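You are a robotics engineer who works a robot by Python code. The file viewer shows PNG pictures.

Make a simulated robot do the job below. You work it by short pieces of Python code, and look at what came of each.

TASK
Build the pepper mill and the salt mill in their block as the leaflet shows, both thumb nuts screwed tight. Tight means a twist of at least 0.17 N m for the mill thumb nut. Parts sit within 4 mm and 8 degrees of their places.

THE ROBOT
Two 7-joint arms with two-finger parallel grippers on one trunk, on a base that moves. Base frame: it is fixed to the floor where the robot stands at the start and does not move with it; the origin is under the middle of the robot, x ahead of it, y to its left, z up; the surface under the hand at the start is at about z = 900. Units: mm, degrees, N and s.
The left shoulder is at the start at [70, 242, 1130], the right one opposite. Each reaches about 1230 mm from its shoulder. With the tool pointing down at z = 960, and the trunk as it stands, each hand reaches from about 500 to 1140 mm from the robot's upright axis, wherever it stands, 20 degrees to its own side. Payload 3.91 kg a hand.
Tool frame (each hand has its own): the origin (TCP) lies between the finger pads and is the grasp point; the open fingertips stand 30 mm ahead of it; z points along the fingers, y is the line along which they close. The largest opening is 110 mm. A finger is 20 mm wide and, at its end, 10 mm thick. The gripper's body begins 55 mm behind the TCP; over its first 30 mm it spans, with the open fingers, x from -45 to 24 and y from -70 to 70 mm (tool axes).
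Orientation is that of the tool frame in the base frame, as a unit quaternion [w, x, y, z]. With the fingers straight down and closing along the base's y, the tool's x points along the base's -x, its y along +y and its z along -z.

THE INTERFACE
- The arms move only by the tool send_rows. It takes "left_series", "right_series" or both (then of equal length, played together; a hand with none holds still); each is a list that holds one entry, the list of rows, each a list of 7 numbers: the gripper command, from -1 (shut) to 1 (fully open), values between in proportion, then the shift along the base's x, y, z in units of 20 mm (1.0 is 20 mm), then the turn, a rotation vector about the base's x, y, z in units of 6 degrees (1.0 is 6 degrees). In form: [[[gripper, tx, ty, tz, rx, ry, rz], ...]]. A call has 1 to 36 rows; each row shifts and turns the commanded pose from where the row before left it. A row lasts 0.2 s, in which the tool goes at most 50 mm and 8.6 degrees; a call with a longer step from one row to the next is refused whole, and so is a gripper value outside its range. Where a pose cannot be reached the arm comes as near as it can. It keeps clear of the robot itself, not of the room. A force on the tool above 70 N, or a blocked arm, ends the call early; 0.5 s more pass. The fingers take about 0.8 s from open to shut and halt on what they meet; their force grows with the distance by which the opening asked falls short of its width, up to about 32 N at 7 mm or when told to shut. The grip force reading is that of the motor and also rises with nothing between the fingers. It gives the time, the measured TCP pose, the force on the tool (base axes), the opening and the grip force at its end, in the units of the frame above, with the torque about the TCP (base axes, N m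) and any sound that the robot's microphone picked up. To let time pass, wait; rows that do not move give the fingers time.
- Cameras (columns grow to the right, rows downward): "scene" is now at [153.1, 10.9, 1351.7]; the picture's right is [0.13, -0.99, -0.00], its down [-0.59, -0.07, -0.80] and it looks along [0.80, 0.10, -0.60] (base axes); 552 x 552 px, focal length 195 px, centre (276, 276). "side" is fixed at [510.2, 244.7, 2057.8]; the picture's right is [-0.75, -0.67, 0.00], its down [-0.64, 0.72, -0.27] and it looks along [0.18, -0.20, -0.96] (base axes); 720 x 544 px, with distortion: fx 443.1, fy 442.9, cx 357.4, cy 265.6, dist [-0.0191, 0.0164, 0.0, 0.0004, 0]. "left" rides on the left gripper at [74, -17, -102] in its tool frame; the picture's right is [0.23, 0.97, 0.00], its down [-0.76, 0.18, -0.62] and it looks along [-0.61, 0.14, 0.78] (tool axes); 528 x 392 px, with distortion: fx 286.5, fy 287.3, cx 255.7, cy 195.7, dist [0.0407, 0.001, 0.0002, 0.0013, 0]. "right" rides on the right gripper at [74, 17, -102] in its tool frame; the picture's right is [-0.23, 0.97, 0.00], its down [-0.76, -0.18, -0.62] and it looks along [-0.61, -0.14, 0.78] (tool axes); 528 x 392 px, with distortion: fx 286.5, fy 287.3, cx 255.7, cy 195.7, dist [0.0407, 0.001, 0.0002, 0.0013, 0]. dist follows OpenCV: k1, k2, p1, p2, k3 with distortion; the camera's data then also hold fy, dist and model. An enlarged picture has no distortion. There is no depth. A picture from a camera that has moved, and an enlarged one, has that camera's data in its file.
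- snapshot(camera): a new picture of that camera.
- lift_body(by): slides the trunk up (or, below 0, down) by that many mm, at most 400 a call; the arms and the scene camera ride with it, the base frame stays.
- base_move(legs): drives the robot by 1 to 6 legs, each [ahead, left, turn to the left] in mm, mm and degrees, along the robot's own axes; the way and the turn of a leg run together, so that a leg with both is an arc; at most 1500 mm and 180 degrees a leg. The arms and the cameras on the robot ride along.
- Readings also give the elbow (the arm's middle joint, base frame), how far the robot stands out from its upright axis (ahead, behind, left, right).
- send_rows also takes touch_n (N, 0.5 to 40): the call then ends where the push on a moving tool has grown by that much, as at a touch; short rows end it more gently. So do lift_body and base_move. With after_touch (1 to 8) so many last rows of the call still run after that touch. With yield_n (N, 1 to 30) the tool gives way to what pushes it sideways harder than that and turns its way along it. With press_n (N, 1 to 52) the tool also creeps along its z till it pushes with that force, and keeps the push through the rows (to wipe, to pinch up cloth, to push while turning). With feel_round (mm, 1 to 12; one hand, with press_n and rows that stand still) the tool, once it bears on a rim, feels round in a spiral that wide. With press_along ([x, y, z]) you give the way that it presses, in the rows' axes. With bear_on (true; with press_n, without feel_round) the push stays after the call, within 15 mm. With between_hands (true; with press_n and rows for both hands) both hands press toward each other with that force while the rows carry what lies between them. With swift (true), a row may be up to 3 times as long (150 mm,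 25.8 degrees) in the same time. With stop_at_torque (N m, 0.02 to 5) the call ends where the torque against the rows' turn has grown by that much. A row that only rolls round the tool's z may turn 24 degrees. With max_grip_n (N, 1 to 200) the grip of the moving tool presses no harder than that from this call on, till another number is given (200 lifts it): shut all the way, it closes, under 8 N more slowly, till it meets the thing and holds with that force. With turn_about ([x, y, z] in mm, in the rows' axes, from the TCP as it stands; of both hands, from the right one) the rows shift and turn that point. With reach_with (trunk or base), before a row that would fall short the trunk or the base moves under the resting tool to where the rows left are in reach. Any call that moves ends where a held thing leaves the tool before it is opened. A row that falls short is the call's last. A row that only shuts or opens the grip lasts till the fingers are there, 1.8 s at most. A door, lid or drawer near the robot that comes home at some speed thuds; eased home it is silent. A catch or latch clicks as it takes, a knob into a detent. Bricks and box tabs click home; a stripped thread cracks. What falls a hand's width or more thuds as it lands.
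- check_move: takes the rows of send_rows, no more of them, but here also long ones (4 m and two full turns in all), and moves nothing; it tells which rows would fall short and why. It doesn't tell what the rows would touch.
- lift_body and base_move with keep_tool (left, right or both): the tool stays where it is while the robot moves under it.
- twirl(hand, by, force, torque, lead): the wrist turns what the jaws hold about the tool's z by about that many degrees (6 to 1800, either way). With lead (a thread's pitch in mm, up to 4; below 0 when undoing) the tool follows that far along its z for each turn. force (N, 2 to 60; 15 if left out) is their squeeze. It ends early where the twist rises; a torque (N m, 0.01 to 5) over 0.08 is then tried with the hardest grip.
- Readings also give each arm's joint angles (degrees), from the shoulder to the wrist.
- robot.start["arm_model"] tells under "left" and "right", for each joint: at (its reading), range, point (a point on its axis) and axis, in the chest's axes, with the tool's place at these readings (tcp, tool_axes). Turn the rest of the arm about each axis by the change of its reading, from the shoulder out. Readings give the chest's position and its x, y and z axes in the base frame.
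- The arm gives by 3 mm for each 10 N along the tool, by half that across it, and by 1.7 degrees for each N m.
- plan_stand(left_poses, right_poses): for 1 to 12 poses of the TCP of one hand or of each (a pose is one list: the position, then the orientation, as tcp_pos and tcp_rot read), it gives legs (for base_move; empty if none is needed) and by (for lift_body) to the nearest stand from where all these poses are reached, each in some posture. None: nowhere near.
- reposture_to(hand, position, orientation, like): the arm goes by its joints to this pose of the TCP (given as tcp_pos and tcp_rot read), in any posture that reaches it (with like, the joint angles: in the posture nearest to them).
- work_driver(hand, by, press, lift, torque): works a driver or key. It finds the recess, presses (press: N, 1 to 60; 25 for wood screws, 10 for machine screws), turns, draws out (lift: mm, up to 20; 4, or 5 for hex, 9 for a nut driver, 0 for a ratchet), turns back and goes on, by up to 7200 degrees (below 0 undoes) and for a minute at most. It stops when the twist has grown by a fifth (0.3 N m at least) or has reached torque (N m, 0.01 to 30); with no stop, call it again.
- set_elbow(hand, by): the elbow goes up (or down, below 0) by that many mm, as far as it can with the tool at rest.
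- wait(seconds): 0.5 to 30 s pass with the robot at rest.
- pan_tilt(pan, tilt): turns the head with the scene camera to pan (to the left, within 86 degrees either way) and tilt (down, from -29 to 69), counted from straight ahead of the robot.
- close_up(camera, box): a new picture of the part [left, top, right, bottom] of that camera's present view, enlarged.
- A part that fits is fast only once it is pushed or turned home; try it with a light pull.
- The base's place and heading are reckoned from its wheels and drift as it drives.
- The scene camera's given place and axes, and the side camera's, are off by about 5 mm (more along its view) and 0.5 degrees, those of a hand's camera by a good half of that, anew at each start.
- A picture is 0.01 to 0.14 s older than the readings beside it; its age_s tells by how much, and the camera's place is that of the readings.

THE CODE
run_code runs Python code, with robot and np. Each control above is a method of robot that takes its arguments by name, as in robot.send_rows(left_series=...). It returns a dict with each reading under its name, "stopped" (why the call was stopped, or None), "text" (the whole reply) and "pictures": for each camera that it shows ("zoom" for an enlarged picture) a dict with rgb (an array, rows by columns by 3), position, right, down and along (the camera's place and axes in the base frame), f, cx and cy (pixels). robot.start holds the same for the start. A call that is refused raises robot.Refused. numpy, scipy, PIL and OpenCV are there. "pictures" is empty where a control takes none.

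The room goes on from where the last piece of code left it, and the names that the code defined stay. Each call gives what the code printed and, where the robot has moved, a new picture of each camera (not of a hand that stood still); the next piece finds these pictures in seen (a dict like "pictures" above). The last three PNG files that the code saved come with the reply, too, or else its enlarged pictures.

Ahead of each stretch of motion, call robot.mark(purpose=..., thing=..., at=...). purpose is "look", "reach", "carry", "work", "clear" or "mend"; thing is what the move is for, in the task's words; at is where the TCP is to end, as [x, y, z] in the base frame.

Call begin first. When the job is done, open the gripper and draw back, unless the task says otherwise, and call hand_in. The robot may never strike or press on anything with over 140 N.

Request:
begin()

```text
The code runs in /workdir/runs/start0.
clock: 0.0
left_tcp_pos: [723.2, 221.9, 1161.5]
left_tcp_rot: [0.0, 0.0, 1.0, 0.0]
left_wrist_force: [0.0, -0.1, -0.3]
left_torque: [-0.01, -0.01, -0.01]
left_opening: 110.0
left_gripper_force: 0.2
left_joint angles: [88.9, 45.4, -62.7, 106.9, 96.9, -115.3, 62.8]
left_elbow: [471.7, 605.0, 1142.8]
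right_tcp_pos: [754.5, -288.1, 1214.5]
right_tcp_rot: [-0.001, -0.001, 1.0, 0.0]
right_wrist_force: [0.5, 1.1, -0.7]
right_torque: [0.03, 0.01, 0.0]
right_opening: 109.9
right_gripper_force: 0.1
right_joint angles: [97.1, 48.9, -68.4, 99.5, -80.6, 115.3, -126.5]
right_elbow: [447.3, -626.8, 1190.4]
trunk travel left (down, up): [-575.0, 365.0]
robot x, y, heading: [0.0, 2.8, 0.1]
stands out: [821.0, 270.0, 699.0, 723.0]
chest position: [11.7, -1.1, 1129.6]
chest axes: [[1.0, 0.0, -0.01], [0.0, 1.0, 0.0003], [0.01, -0.0003, 1.0]]
head pan, tilt: [7.2, 36.1]
at 0 s; pictures: scene, right, left, side
```

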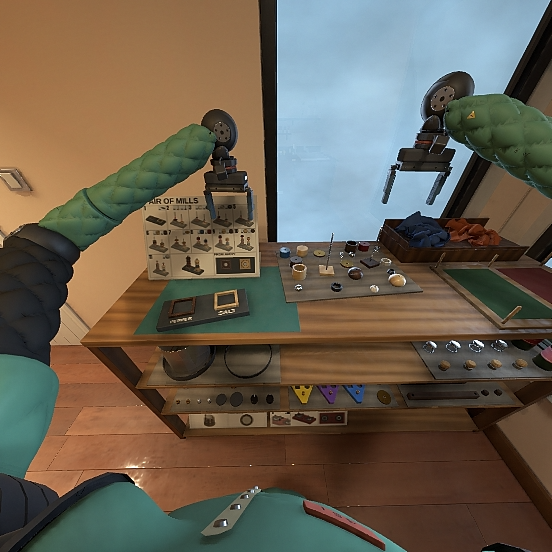

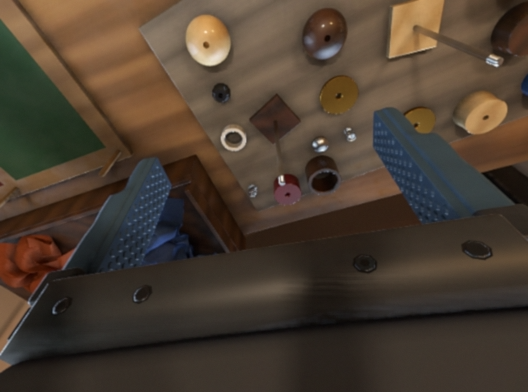

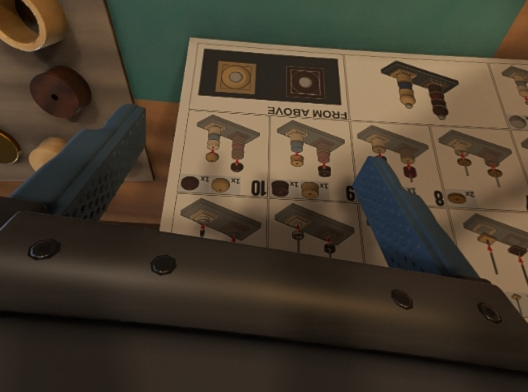

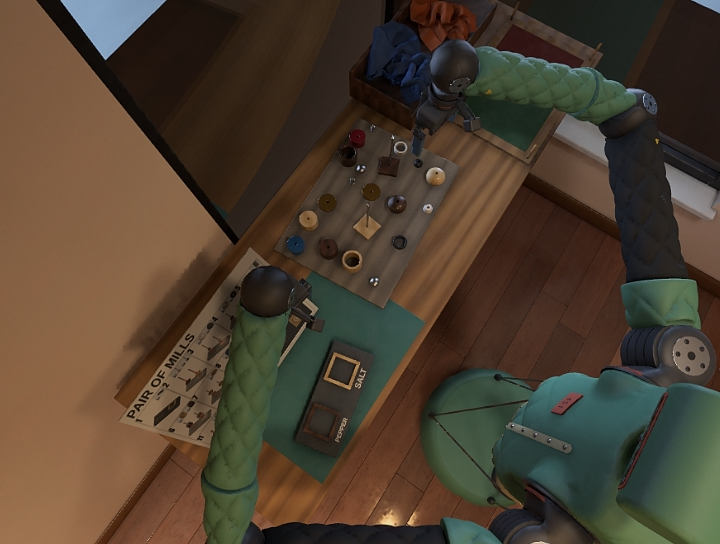

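```python
import json
print(robot.start.keys())
for k,v in robot.start['pictures'].items():
    print(k,{a:(b if a!='rgb' else b.shape) for a,b in v.items()})
print(robot.start['arm_model'])
from PIL import Image
def save(p,name,scale=1):
    im=Image.fromarray(np.asarray(p['rgb'] if isinstance(p,dict) else p).astype(np.uint8))
    if scale!=1: im=im.resize((int(im.width*scale),int(im.height*scale)),Image.LANCZOS)
    im.save(name)
r=robot.close_up(camera='scene',box=[140,185,270,290]); print(r['text']); z1=r['pictures']['zoom']; print({a:(b if a!='rgb' else b.shape) for a,b in z1.items()})
r=robot.close_up(camera='scene',box=[270,225,430,315]); z2=r['pictures']['zoom']
r=robot.close_up(camera='side',box=[265,110,465,310]); z3=r['pictures']['zoom']
```

```text
dict_keys(['stopped', 'text', 'clock', 'left_tcp_pos', 'left_tcp_rot', 'left_wrist_force', 'left_torque', 'left_opening', 'left_gripper_force', 'left_joint angles', 'left_elbow', 'right_tcp_pos', 'right_tcp_rot', 'right_wrist_force', 'right_torque', 'right_opening', 'right_gripper_force', 'right_joint angles', 'right_elbow', 'trunk travel left (down, up)', 'robot x, y, heading', 'stands out', 'chest position', 'chest axes', 'head pan, tilt', 'pictures', 'arm_model'])
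scene {'position': array([ 153.1,   10.9, 1351.7]), 'right': array([ 0.1255, -0.9921, -0.0016]), 'down': array([-0.5928, -0.0737, -0.802 ]), 'along': array([ 0.7955,  0.1016, -0.5973]), 'f': 194.6, 'cx': 276.0, 'cy': 276.0, 'age_s': 0.133, 'rgb': (552, 552, 3)}
right {'position': array([ 681.7, -271.8, 1316.3]), 'right': array([ 2.281e-01,  9.736e-01, -2.000e-04]), 'down': array([ 0.7618, -0.1783,  0.6228]), 'along': array([ 0.6063, -0.1421, -0.7824]), 'f': 286.5, 'cx': 255.7, 'cy': 195.7, 'fy': 287.3, 'dist': array([0.0407, 0.001 , 0.0002, 0.0013, 0.    ]), 'model': 'radial', 'age_s': 0.133, 'rgb': (392, 528, 3)}
left {'position': array([ 650.4,  205. , 1263.8]), 'right': array([-2.269e-01,  9.739e-01,  1.000e-04]), 'down': array([0.7621, 0.1775, 0.6227]), 'along': array([ 0.6065,  0.1413, -0.7825]), 'f': 286.5, 'cx': 255.7, 'cy': 195.7, 'fy': 287.3, 'dist': array([0.0407, 0.001 , 0.0002, 0.0013, 0.    ]), 'model': 'radial', 'age_s': 0.129, 'rgb': (392, 528, 3)}
side {'position': array([ 510.2,  244.7, 2057.8]), 'right': array([-0.7451, -0.6669,  0.    ]), 'down': array([-0.6414,  0.7166, -0.274 ]), 'along': array([ 0.1827, -0.2041, -0.9617]), 'f': 443.1, 'cx': 357.4, 'cy': 265.6, 'fy': 442.9, 'dist': array([-0.0191,  0.0164,  0.    ,  0.0004,  0.    ]), 'model': 'radial', 'age_s': 0.103, 'rgb': (544, 720, 3)}
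{'left': {'at': [88.93, 45.41, -62.71, 106.89, 96.94, -115.33, 62.77], 'range': [[-66.0, 170.0], [-23.0, 147.0], [-147.0, 147.0], [2.0, 144.0], [-164.0, 164.0], [-115.0, 115.0], [-172.0, 172.0]], 'point': [[58.7, 156.2, 1.3], [58.7, 242.9, 1.3], [172.6, 358.4, 0.2], [462.0, 604.8, 14.7], [558.6, 495.0, 88.9], [696.2, 222.2, 236.7], [697.3, 222.2, 181.7]], 'axis': [[0.0, -1.0, 0.0003], [0.0087, 0.0003, 1.0], [-0.702, -0.7121, 0.0063], [0.3188, -0.3222, -0.8914], [-0.4055, 0.8037, -0.4355], [-0.889, -0.4577, -0.017], [-0.019, -0.0002, 0.9998]], 'slides': [False, False, False, False, False, False, False], 'tcp': [699.8, 222.2, 46.7], 'tool_axes': [[-0.9998, -0.0001, -0.019], [-0.0001, 1.0, 0.0002], [0.019, 0.0002, -0.9998]]}, 'right': {'at': [97.1, 48.9, -68.39, 99.49, -80.61, 115.35, -126.46], 'range': [[-66.0, 170.0], [-23.0, 147.0], [-147.0, 147.0], [2.0, 144.0], [-164.0, 164.0], [-115.0, 115.0], [-172.0, 172.0]], 'point': [[58.7, -155.5, 1.4], [58.7, -242.1, 1.4], [164.4, -364.4, 15.7], [435.0, -626.9, 66.0], [547.3, -534.6, 142.0], [726.8, -287.7, 290.5], [727.9, -287.8, 235.5]], 'axis': [[0.0, -1.0, 0.0003], [0.1335, -0.0003, -0.9911], [0.6515, -0.7535, 0.088], [-0.3992, -0.2419, 0.8844], [0.5288, 0.7273, 0.4376], [-0.8041, 0.5942, -0.0159], [0.019, -0.0009, -0.9998]], 'slides': [False, False, False, False, False, False, False], 'tcp': [730.4, -287.9, 100.5], 'tool_axes': [[-0.9998, 0.0, -0.019], [0.0, 1.0, -0.0009], [0.019, -0.0009, -0.9998]]}}
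4.25 times; it has an f, cx and cy of its own
{'position': array([ 153.1,   10.9, 1351.7]), 'right': array([ 0.1255, -0.9921, -0.0016]), 'down': array([-0.5928, -0.0737, -0.802 ]), 'along': array([ 0.7955,  0.1016, -0.5973]), 'f': 826.3, 'cx': 577.5, 'cy': 439.5, 'age_s': 0.133, 'rgb': (552, 552, 3)}
at 0 s; pictures: 002_zoom.png, 003_zoom.png, 004_zoom.png
```

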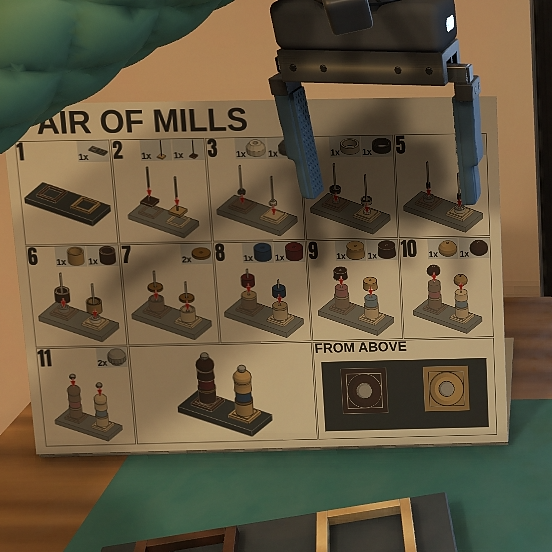

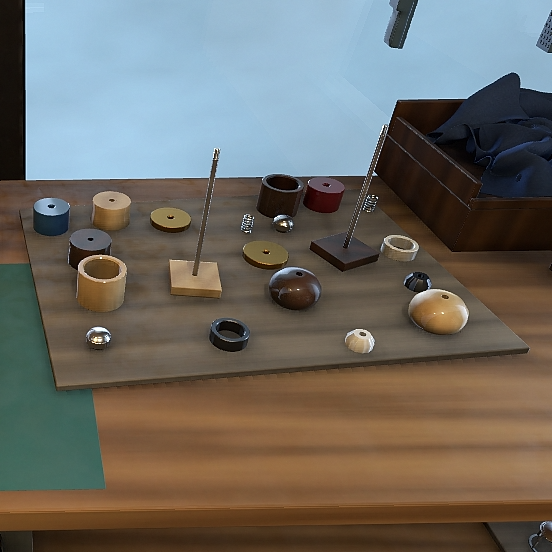

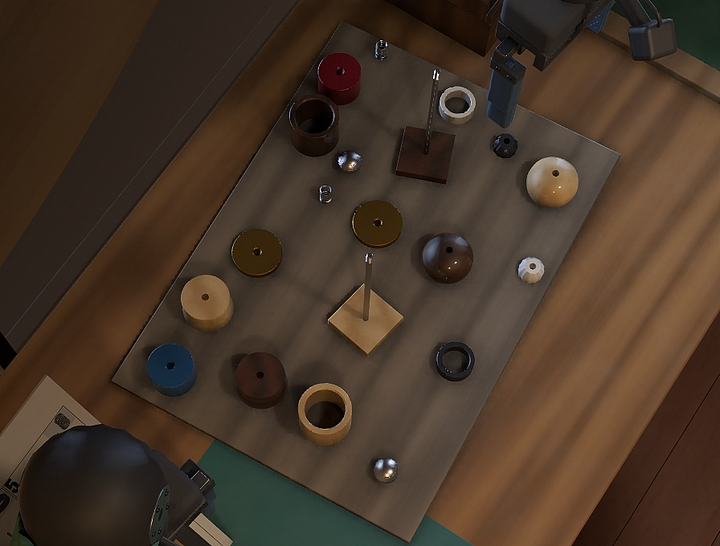

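```python
def zoom(cam,box,name=None,scale=1):
    r=robot.close_up(camera=cam,box=[float(b) for b in box]); p=r['pictures']['zoom']
    if name: save(p,name,scale)
    return p
a=zoom('scene',[140,212,195,267],'a.png',2)
b=zoom('scene',[180,212,235,267],'b.png',2)
c=zoom('scene',[210,212,265,267],'c.png',2)
```

```text
at 0 s; pictures: a.png, b.png, c.png
```

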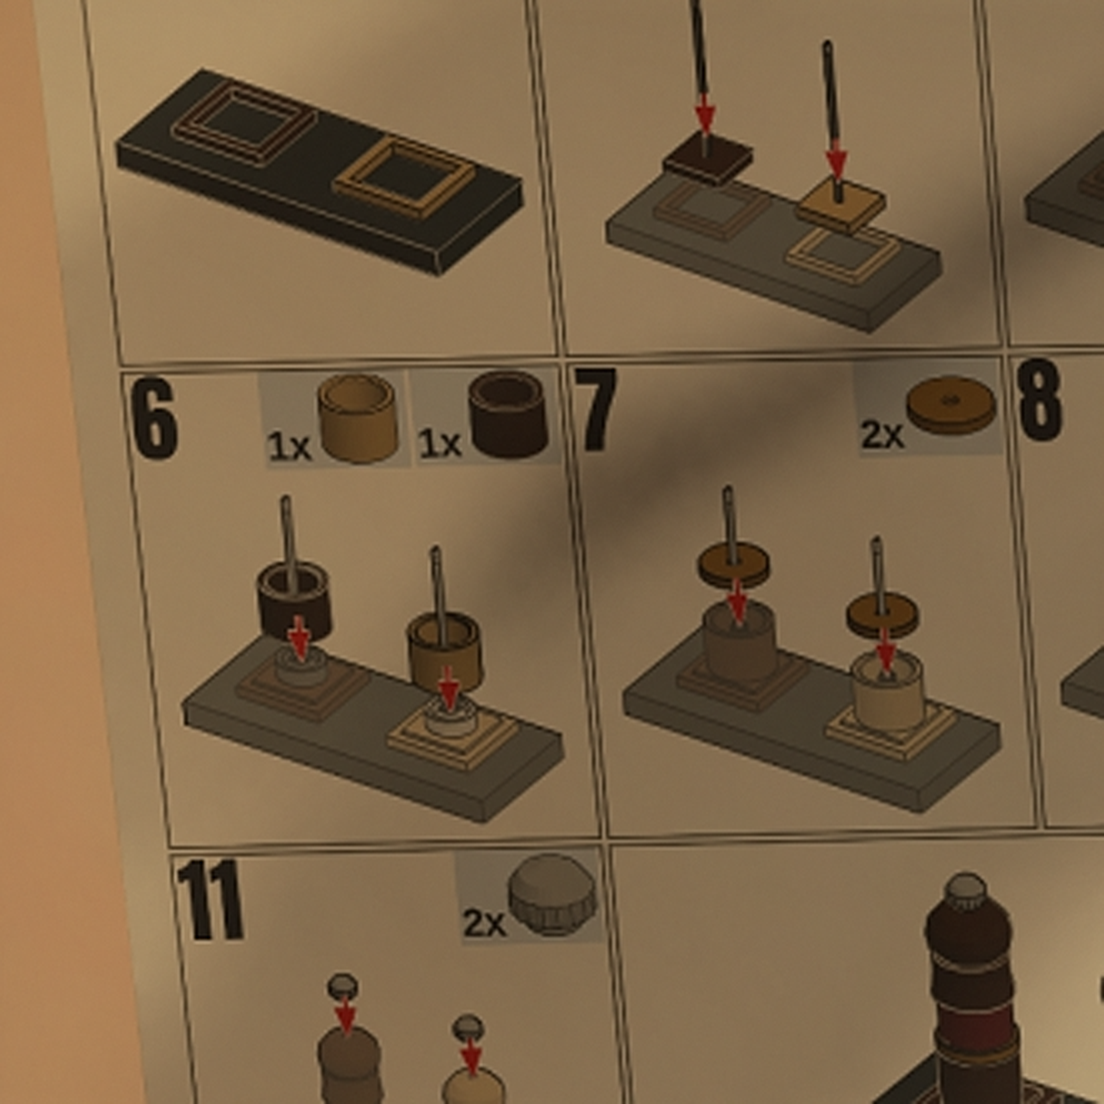

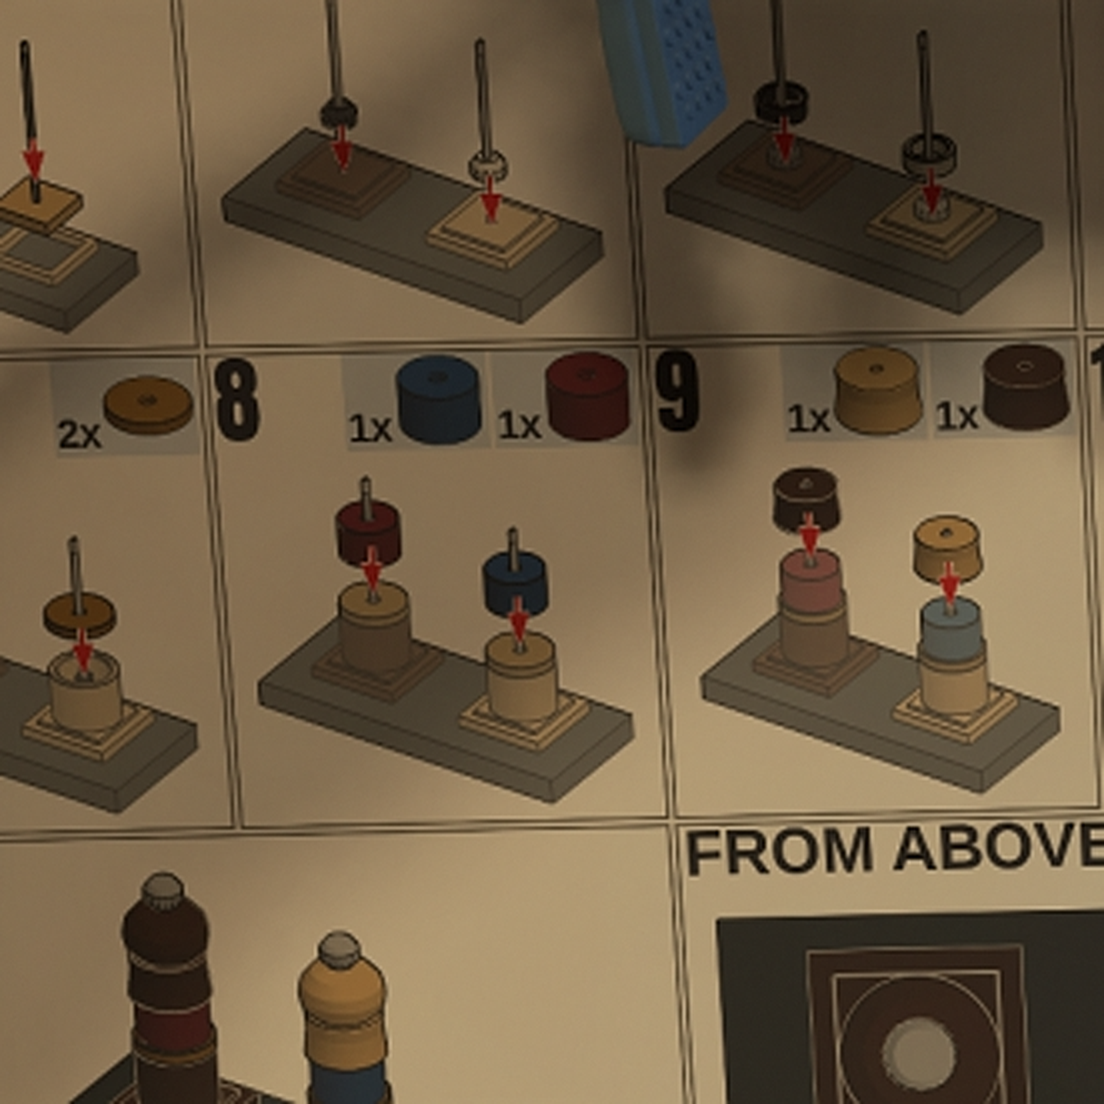

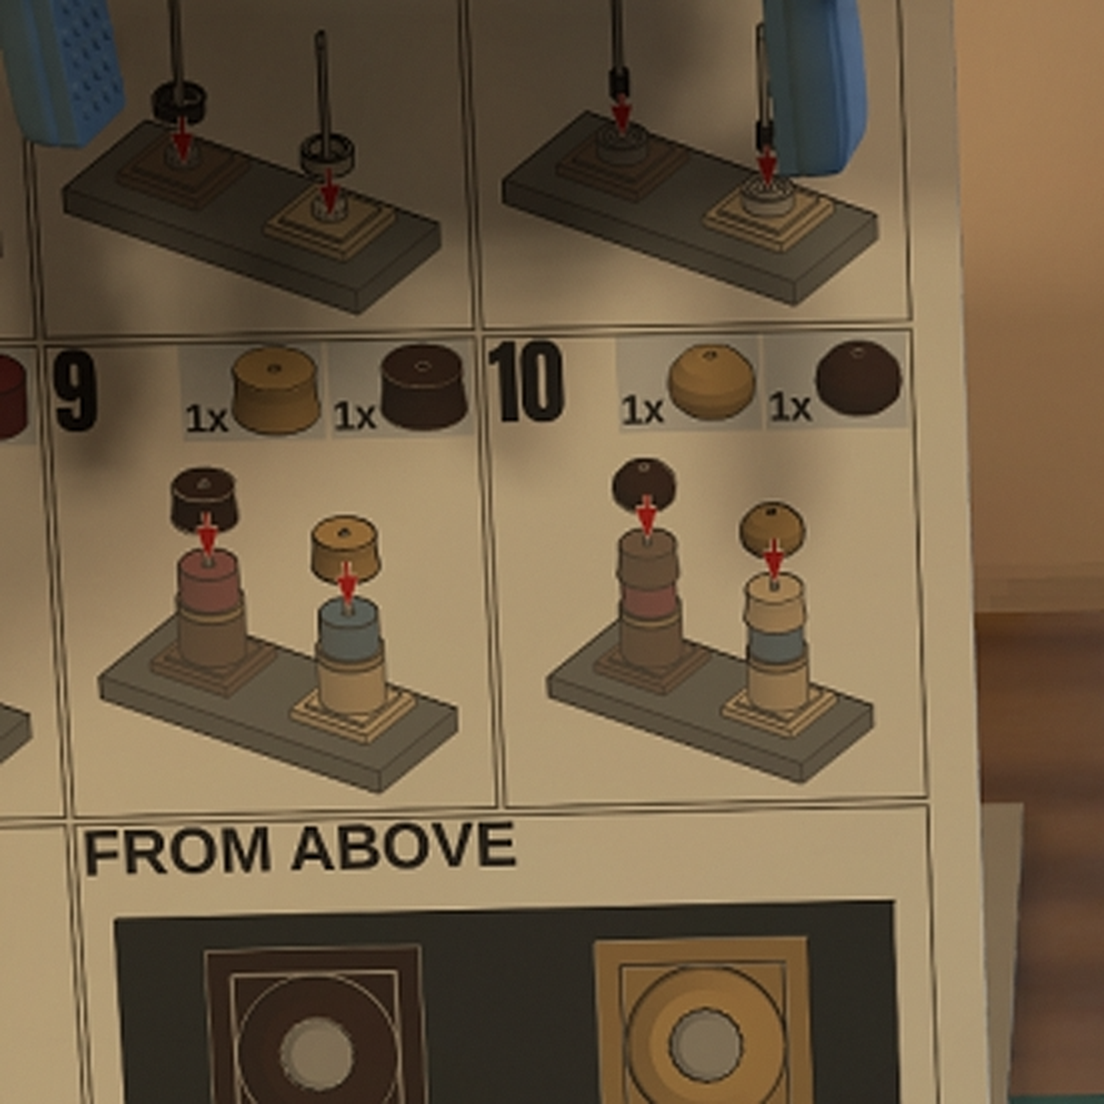

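```python
a=zoom('scene',[170,195,255,230],'a.png',2)
b=zoom('scene',[150,275,260,340],'b.png',2)
c=zoom('side',[280,320,400,470],'c.png',1.5)
```

```text
at 0 s; pictures: a.png, b.png, c.png
```

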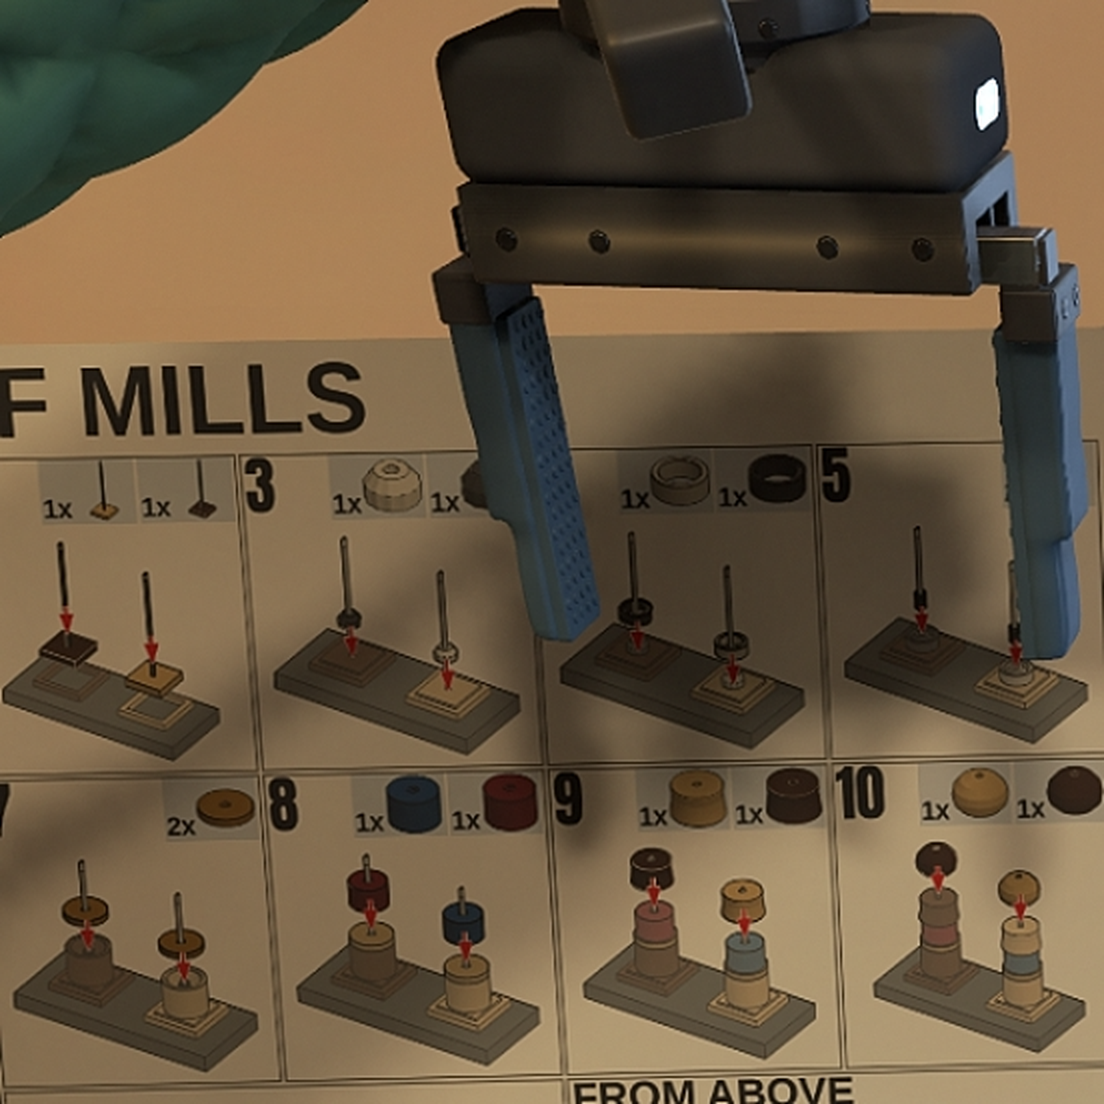

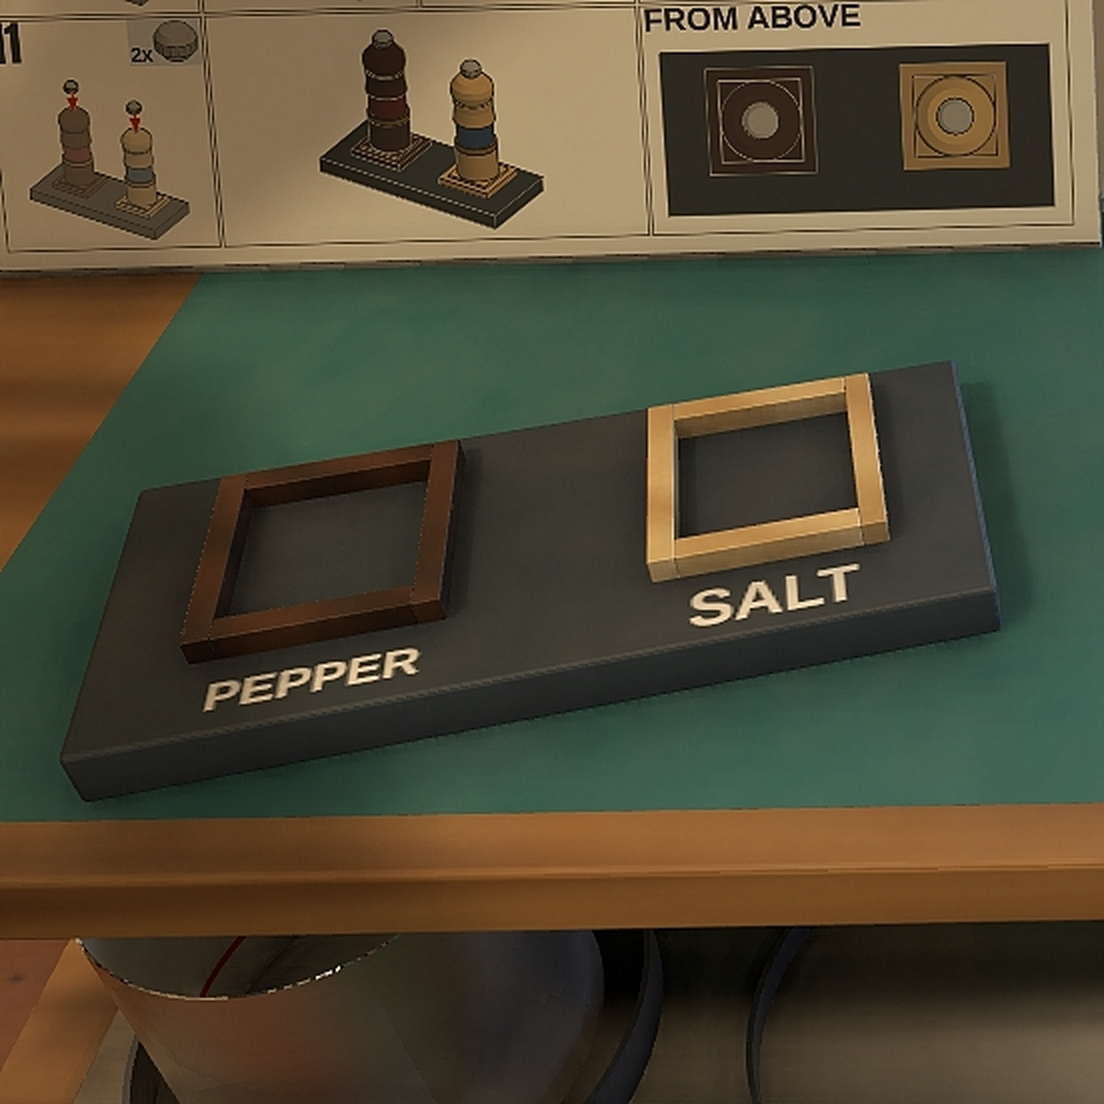

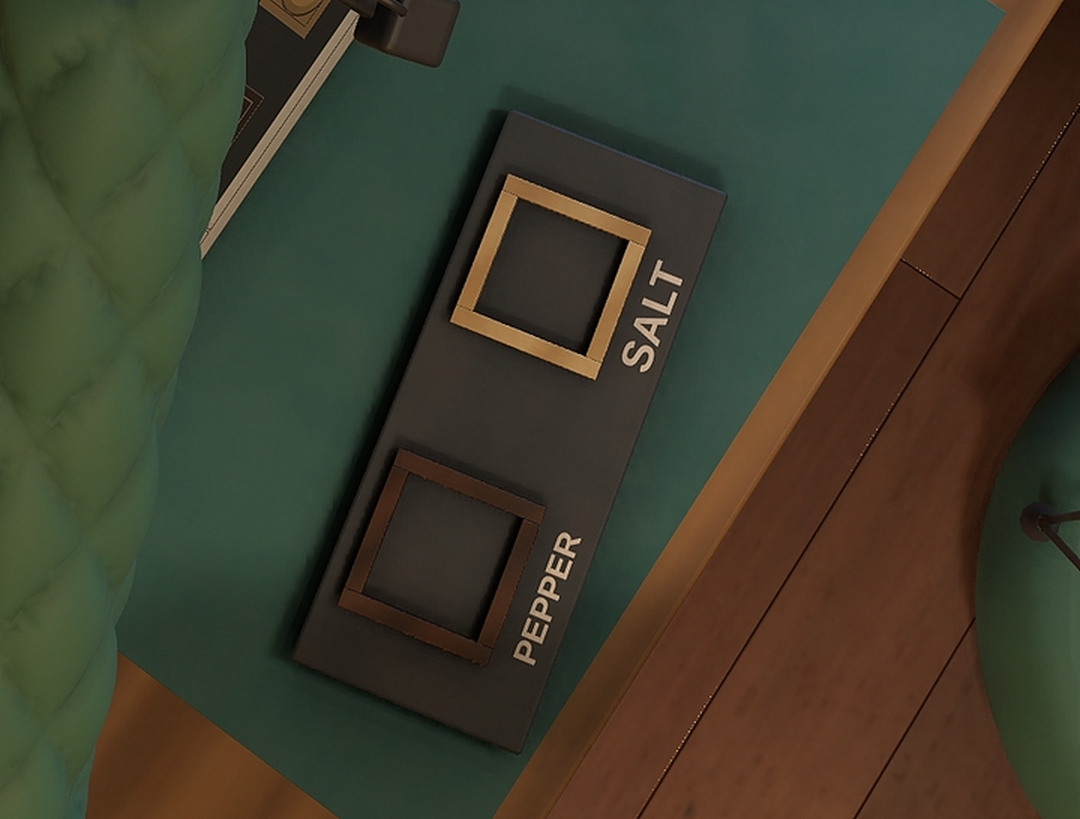

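```python
a=zoom('scene',[272,230,345,303],'a.png',2)
b=zoom('scene',[335,228,415,308],'b.png',2)
c=zoom('right',[180,0,400,220],'c.png',2)
```

```text
at 0 s; pictures: a.png, b.png, c.png
```

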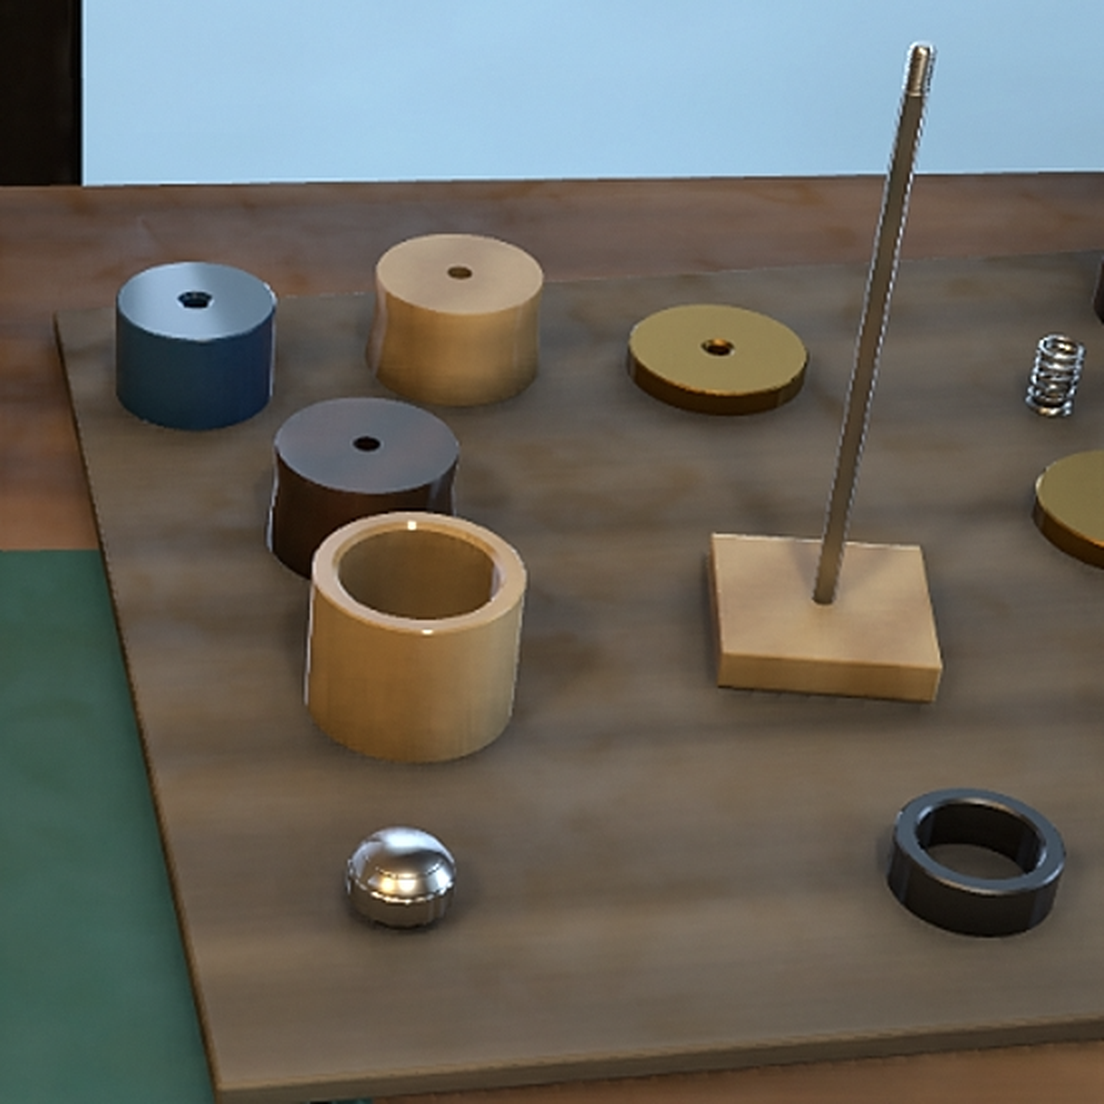

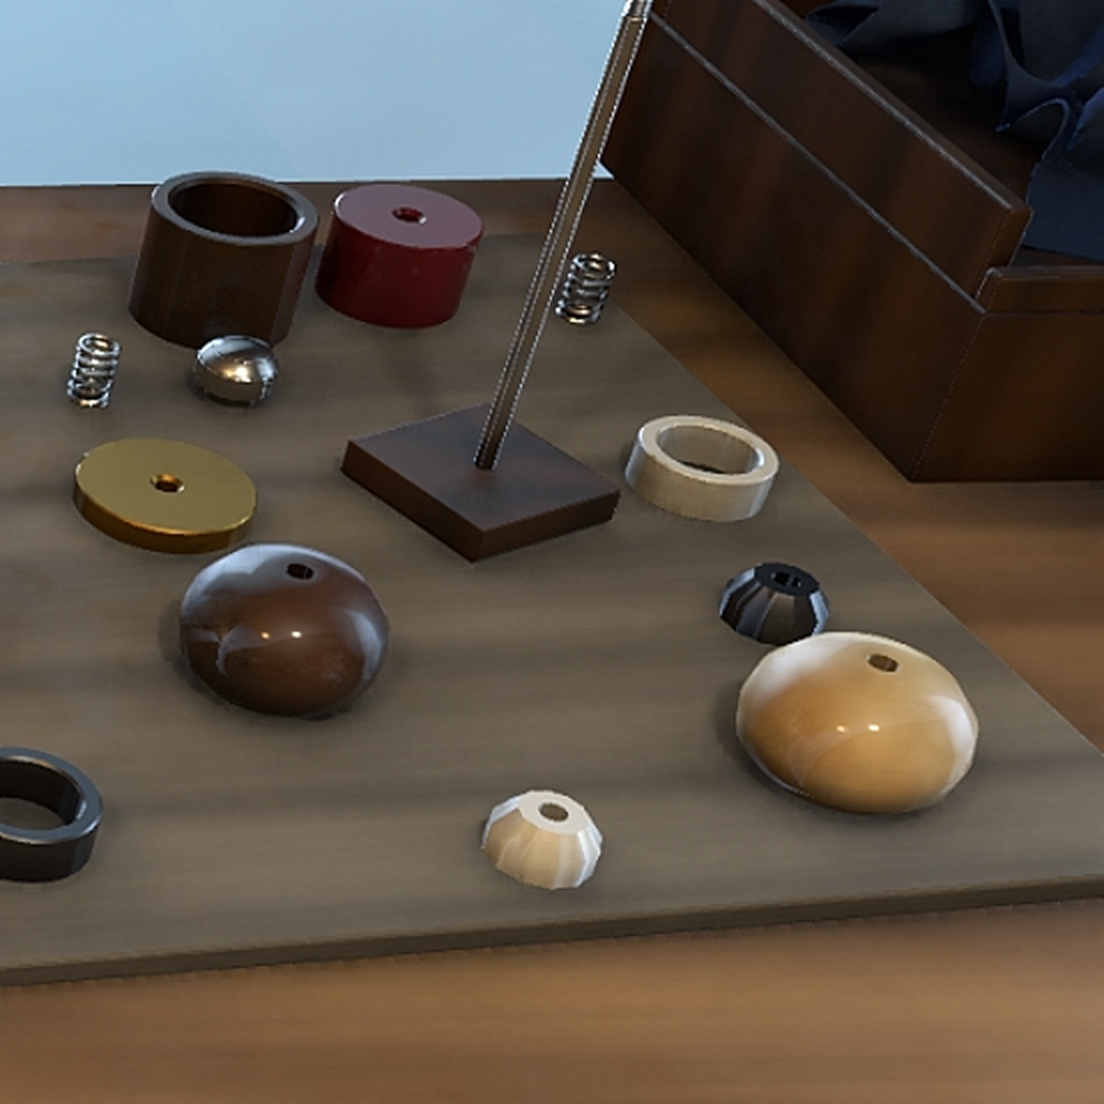

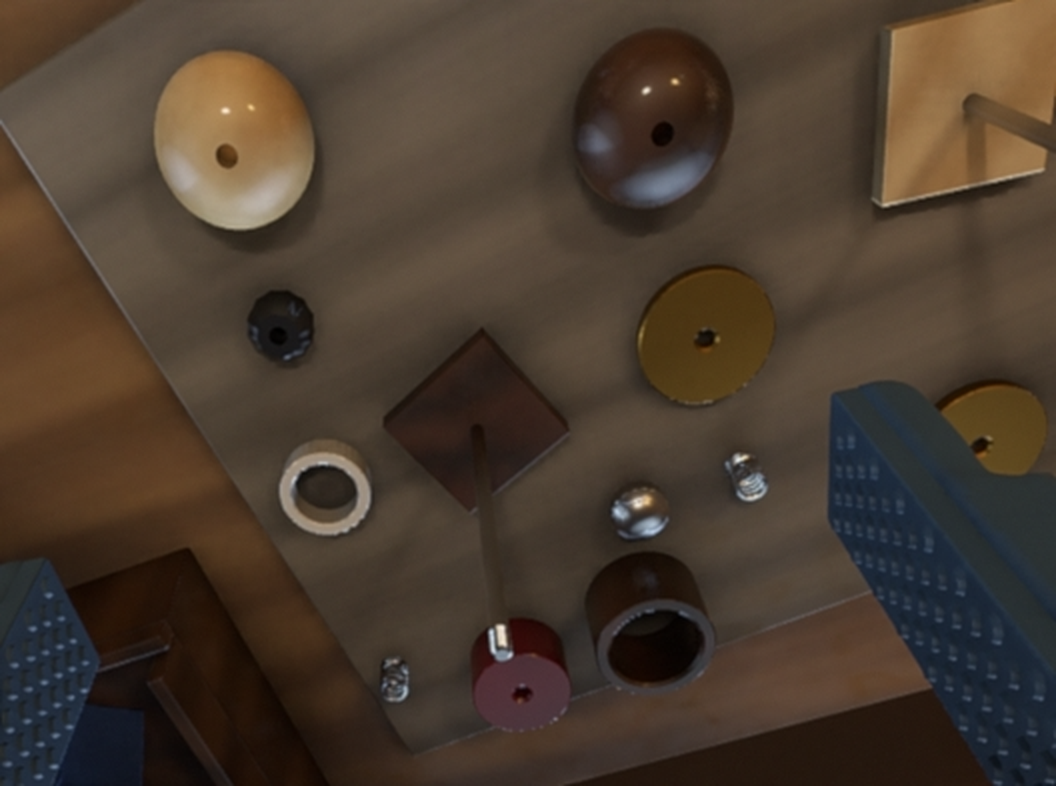

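```python
import cv2
from scipy.spatial.transform import Rotation as Rot, Slerp
from scipy.optimize import least_squares
from PIL import ImageDraw
np.set_printoptions(precision=2,suppress=True,linewidth=160)
def camR(p):
    M=np.array([p['right'],p['down'],p['along']],float).T
    u,s,vt=np.linalg.svd(M); return u@vt
def proj(p,X):
    X=np.atleast_2d(np.asarray(X,float)); c=(X-p['position'])@camR(p)
    x=c[:,0]/c[:,2]; y=c[:,1]/c[:,2]
    if 'dist' in p:
        k1,k2,p1,p2,k3=p['dist']; r2=x*x+y*y; g=1+k1*r2+k2*r2**2+k3*r2**3
        x,y=x*g+2*p1*x*y+p2*(r2+2*x*x), y*g+p1*(r2+2*y*y)+2*p2*x*y
    return np.stack([p['f']*x+p['cx'],p.get('fy',p['f'])*y+p['cy']],1).squeeze()
def ray(p,uv):
    x=(uv[0]-p['cx'])/p['f']; y=(uv[1]-p['cy'])/p.get('fy',p['f'])
    if 'dist' in p:
        K=np.eye(3); x,y=cv2.undistortPoints(np.array([[[x,y]]],float),K,np.array(p['dist'],float)).ravel()
    d=camR(p)@np.array([x,y,1.]); return np.array(p['position'],float),d/np.linalg.norm(d)
def atz(p,uv,z):
    o,d=ray(p,uv); return o+d*(z-o[2])/d[2]
def tri(obs):
    A=np.zeros((3,3));b=np.zeros(3);rs=[ray(p,uv) for p,uv in obs]
    for o,d in rs:
        M=np.eye(3)-np.outer(d,d);A+=M;b+=M@o
    X=np.linalg.solve(A,b); return X,np.array([np.linalg.norm(np.cross(X-o,d)) for o,d in rs])
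S1,S2,R1=a,b,c
D1=zoom('side',[275,195,435,315],'a.png',1.5)
D2=zoom('side',[305,110,465,230],'b.png',1.5)
L1=zoom('left',[0,0,200,200],'c.png',1.5)
for p in (S1,S2,R1,D1,D2,L1): print({k:v for k,v in p.items() if k in('f','cx','cy','fy')},p['rgb'].shape)
```

```text
{'f': 1471.5, 'cx': 30.2, 'cy': 347.8} (552, 552, 3)
{'f': 1342.7, 'cx': -407.1, 'cy': 331.2} (552, 552, 3)
{'f': 521.6, 'cx': 202.9, 'cy': 348.7} (393, 528, 3)
{'f': 1991.7, 'cx': 370.7, 'cy': 320.8} (546, 720, 3)
{'f': 1988.5, 'cx': 235.8, 'cy': 703.4} (546, 720, 3)
{'f': 574.6, 'cx': 530.3, 'cy': 384.2} (393, 528, 3)
at 0 s; pictures: a.png, b.png, c.png
```

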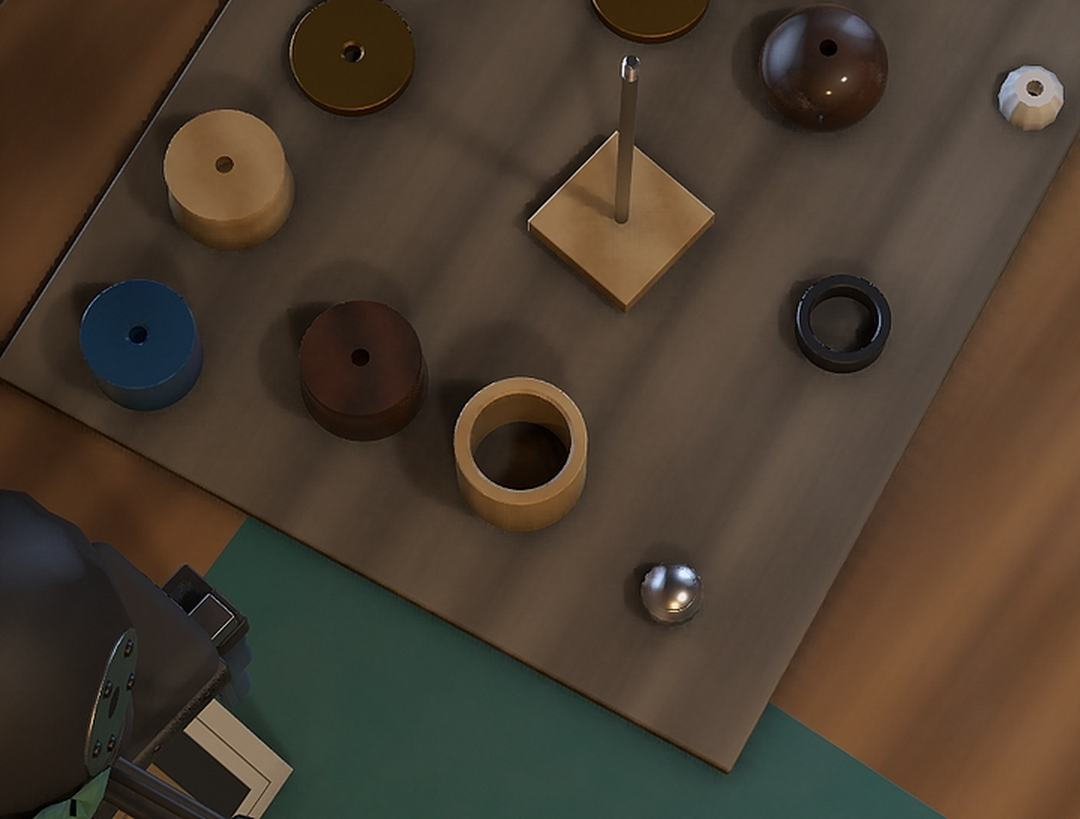

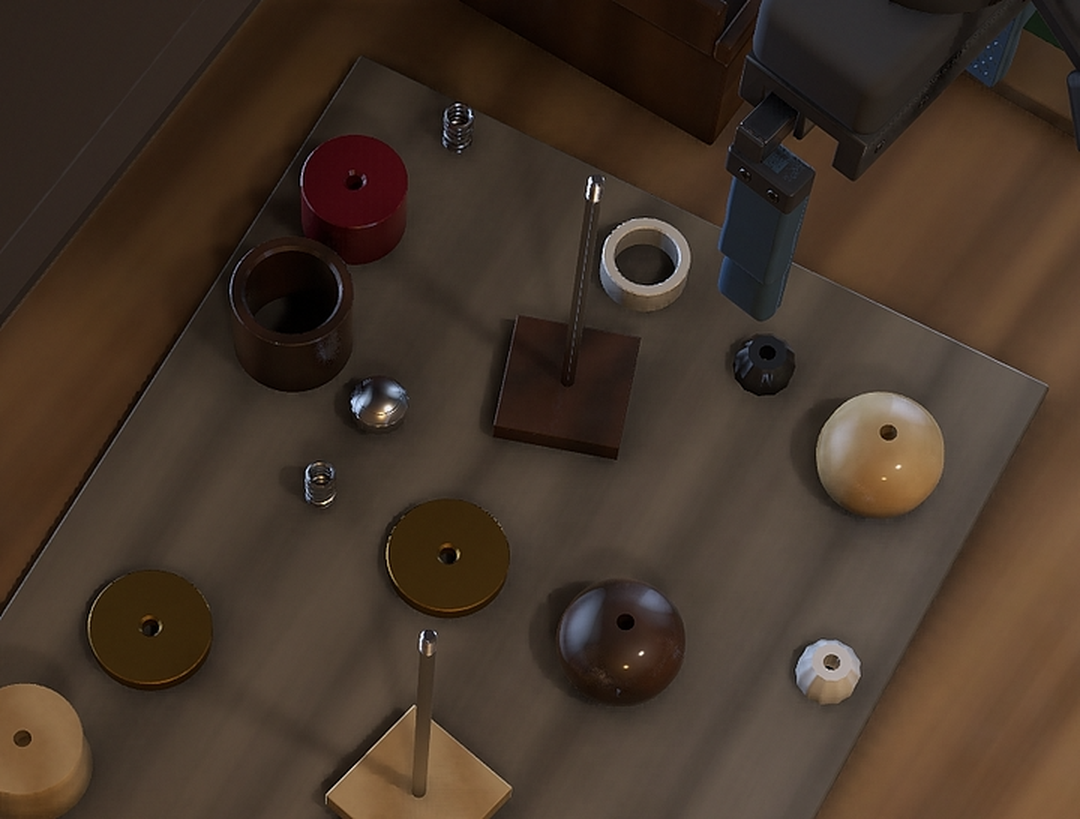

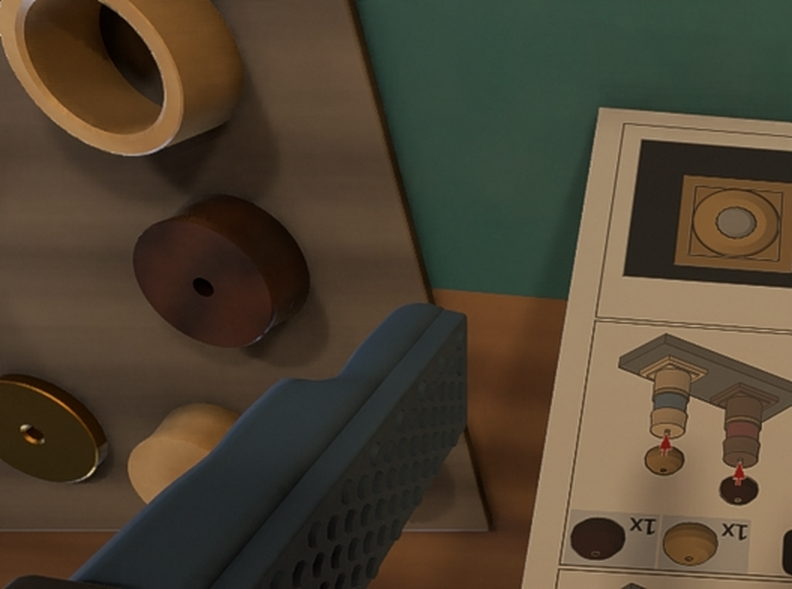

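```python
def crop(p,c,h,out=360):
    im=Image.fromarray(p['rgb']); return im.resize((out,out),Image.BICUBIC,box=(max(c[0]-h,0),max(c[1]-h,0),min(c[0]+h,im.width),min(c[1]+h,im.height)))
def sheet(ims,name,cols=3):
    w,h=ims[0].size; rows=(len(ims)+cols-1)//cols; S=Image.new('RGB',(w*cols,h*rows))
    for i,m in enumerate(ims): S.paste(m,((i%cols)*w,(i//cols)*h))
    S.save(name)
ims=[]
for (u,v) in [(339,95),(288,190),(494,60),(220,93),(206,42),(283,178),(424,32),(350,134),(320,145)]:
    p=zoom('right',[u-44,max(v-33,0),u+44,max(v-33,0)+66]); cc=(p['rgb'].shape[1]/2,p['rgb'].shape[0]/2 if v>33 else v*6)
    p['rgb']=(255*(p['rgb']/255.)**0.7).astype(np.uint8)
    ims.append(crop(p,cc,80))
sheet(ims,'a.png')
```

```text
Traceback (most recent call last):
  File "code6", line 10, in <module>
    p=zoom('right',[u-44,max(v-33,0),u+44,max(v-33,0)+66]); cc=(p['rgb'].shape[1]/2,p['rgb'].shape[0]/2 if v>33 else v*6)
  File "code2", line 3, in zoom
    r=robot.close_up(camera=cam,box=[float(b) for b in box]); p=r['pictures']['zoom']
Refused: 538.0 is not a number from 0 to 528
at 0 s; pictures: 017_zoom.png, 018_zoom.png
```

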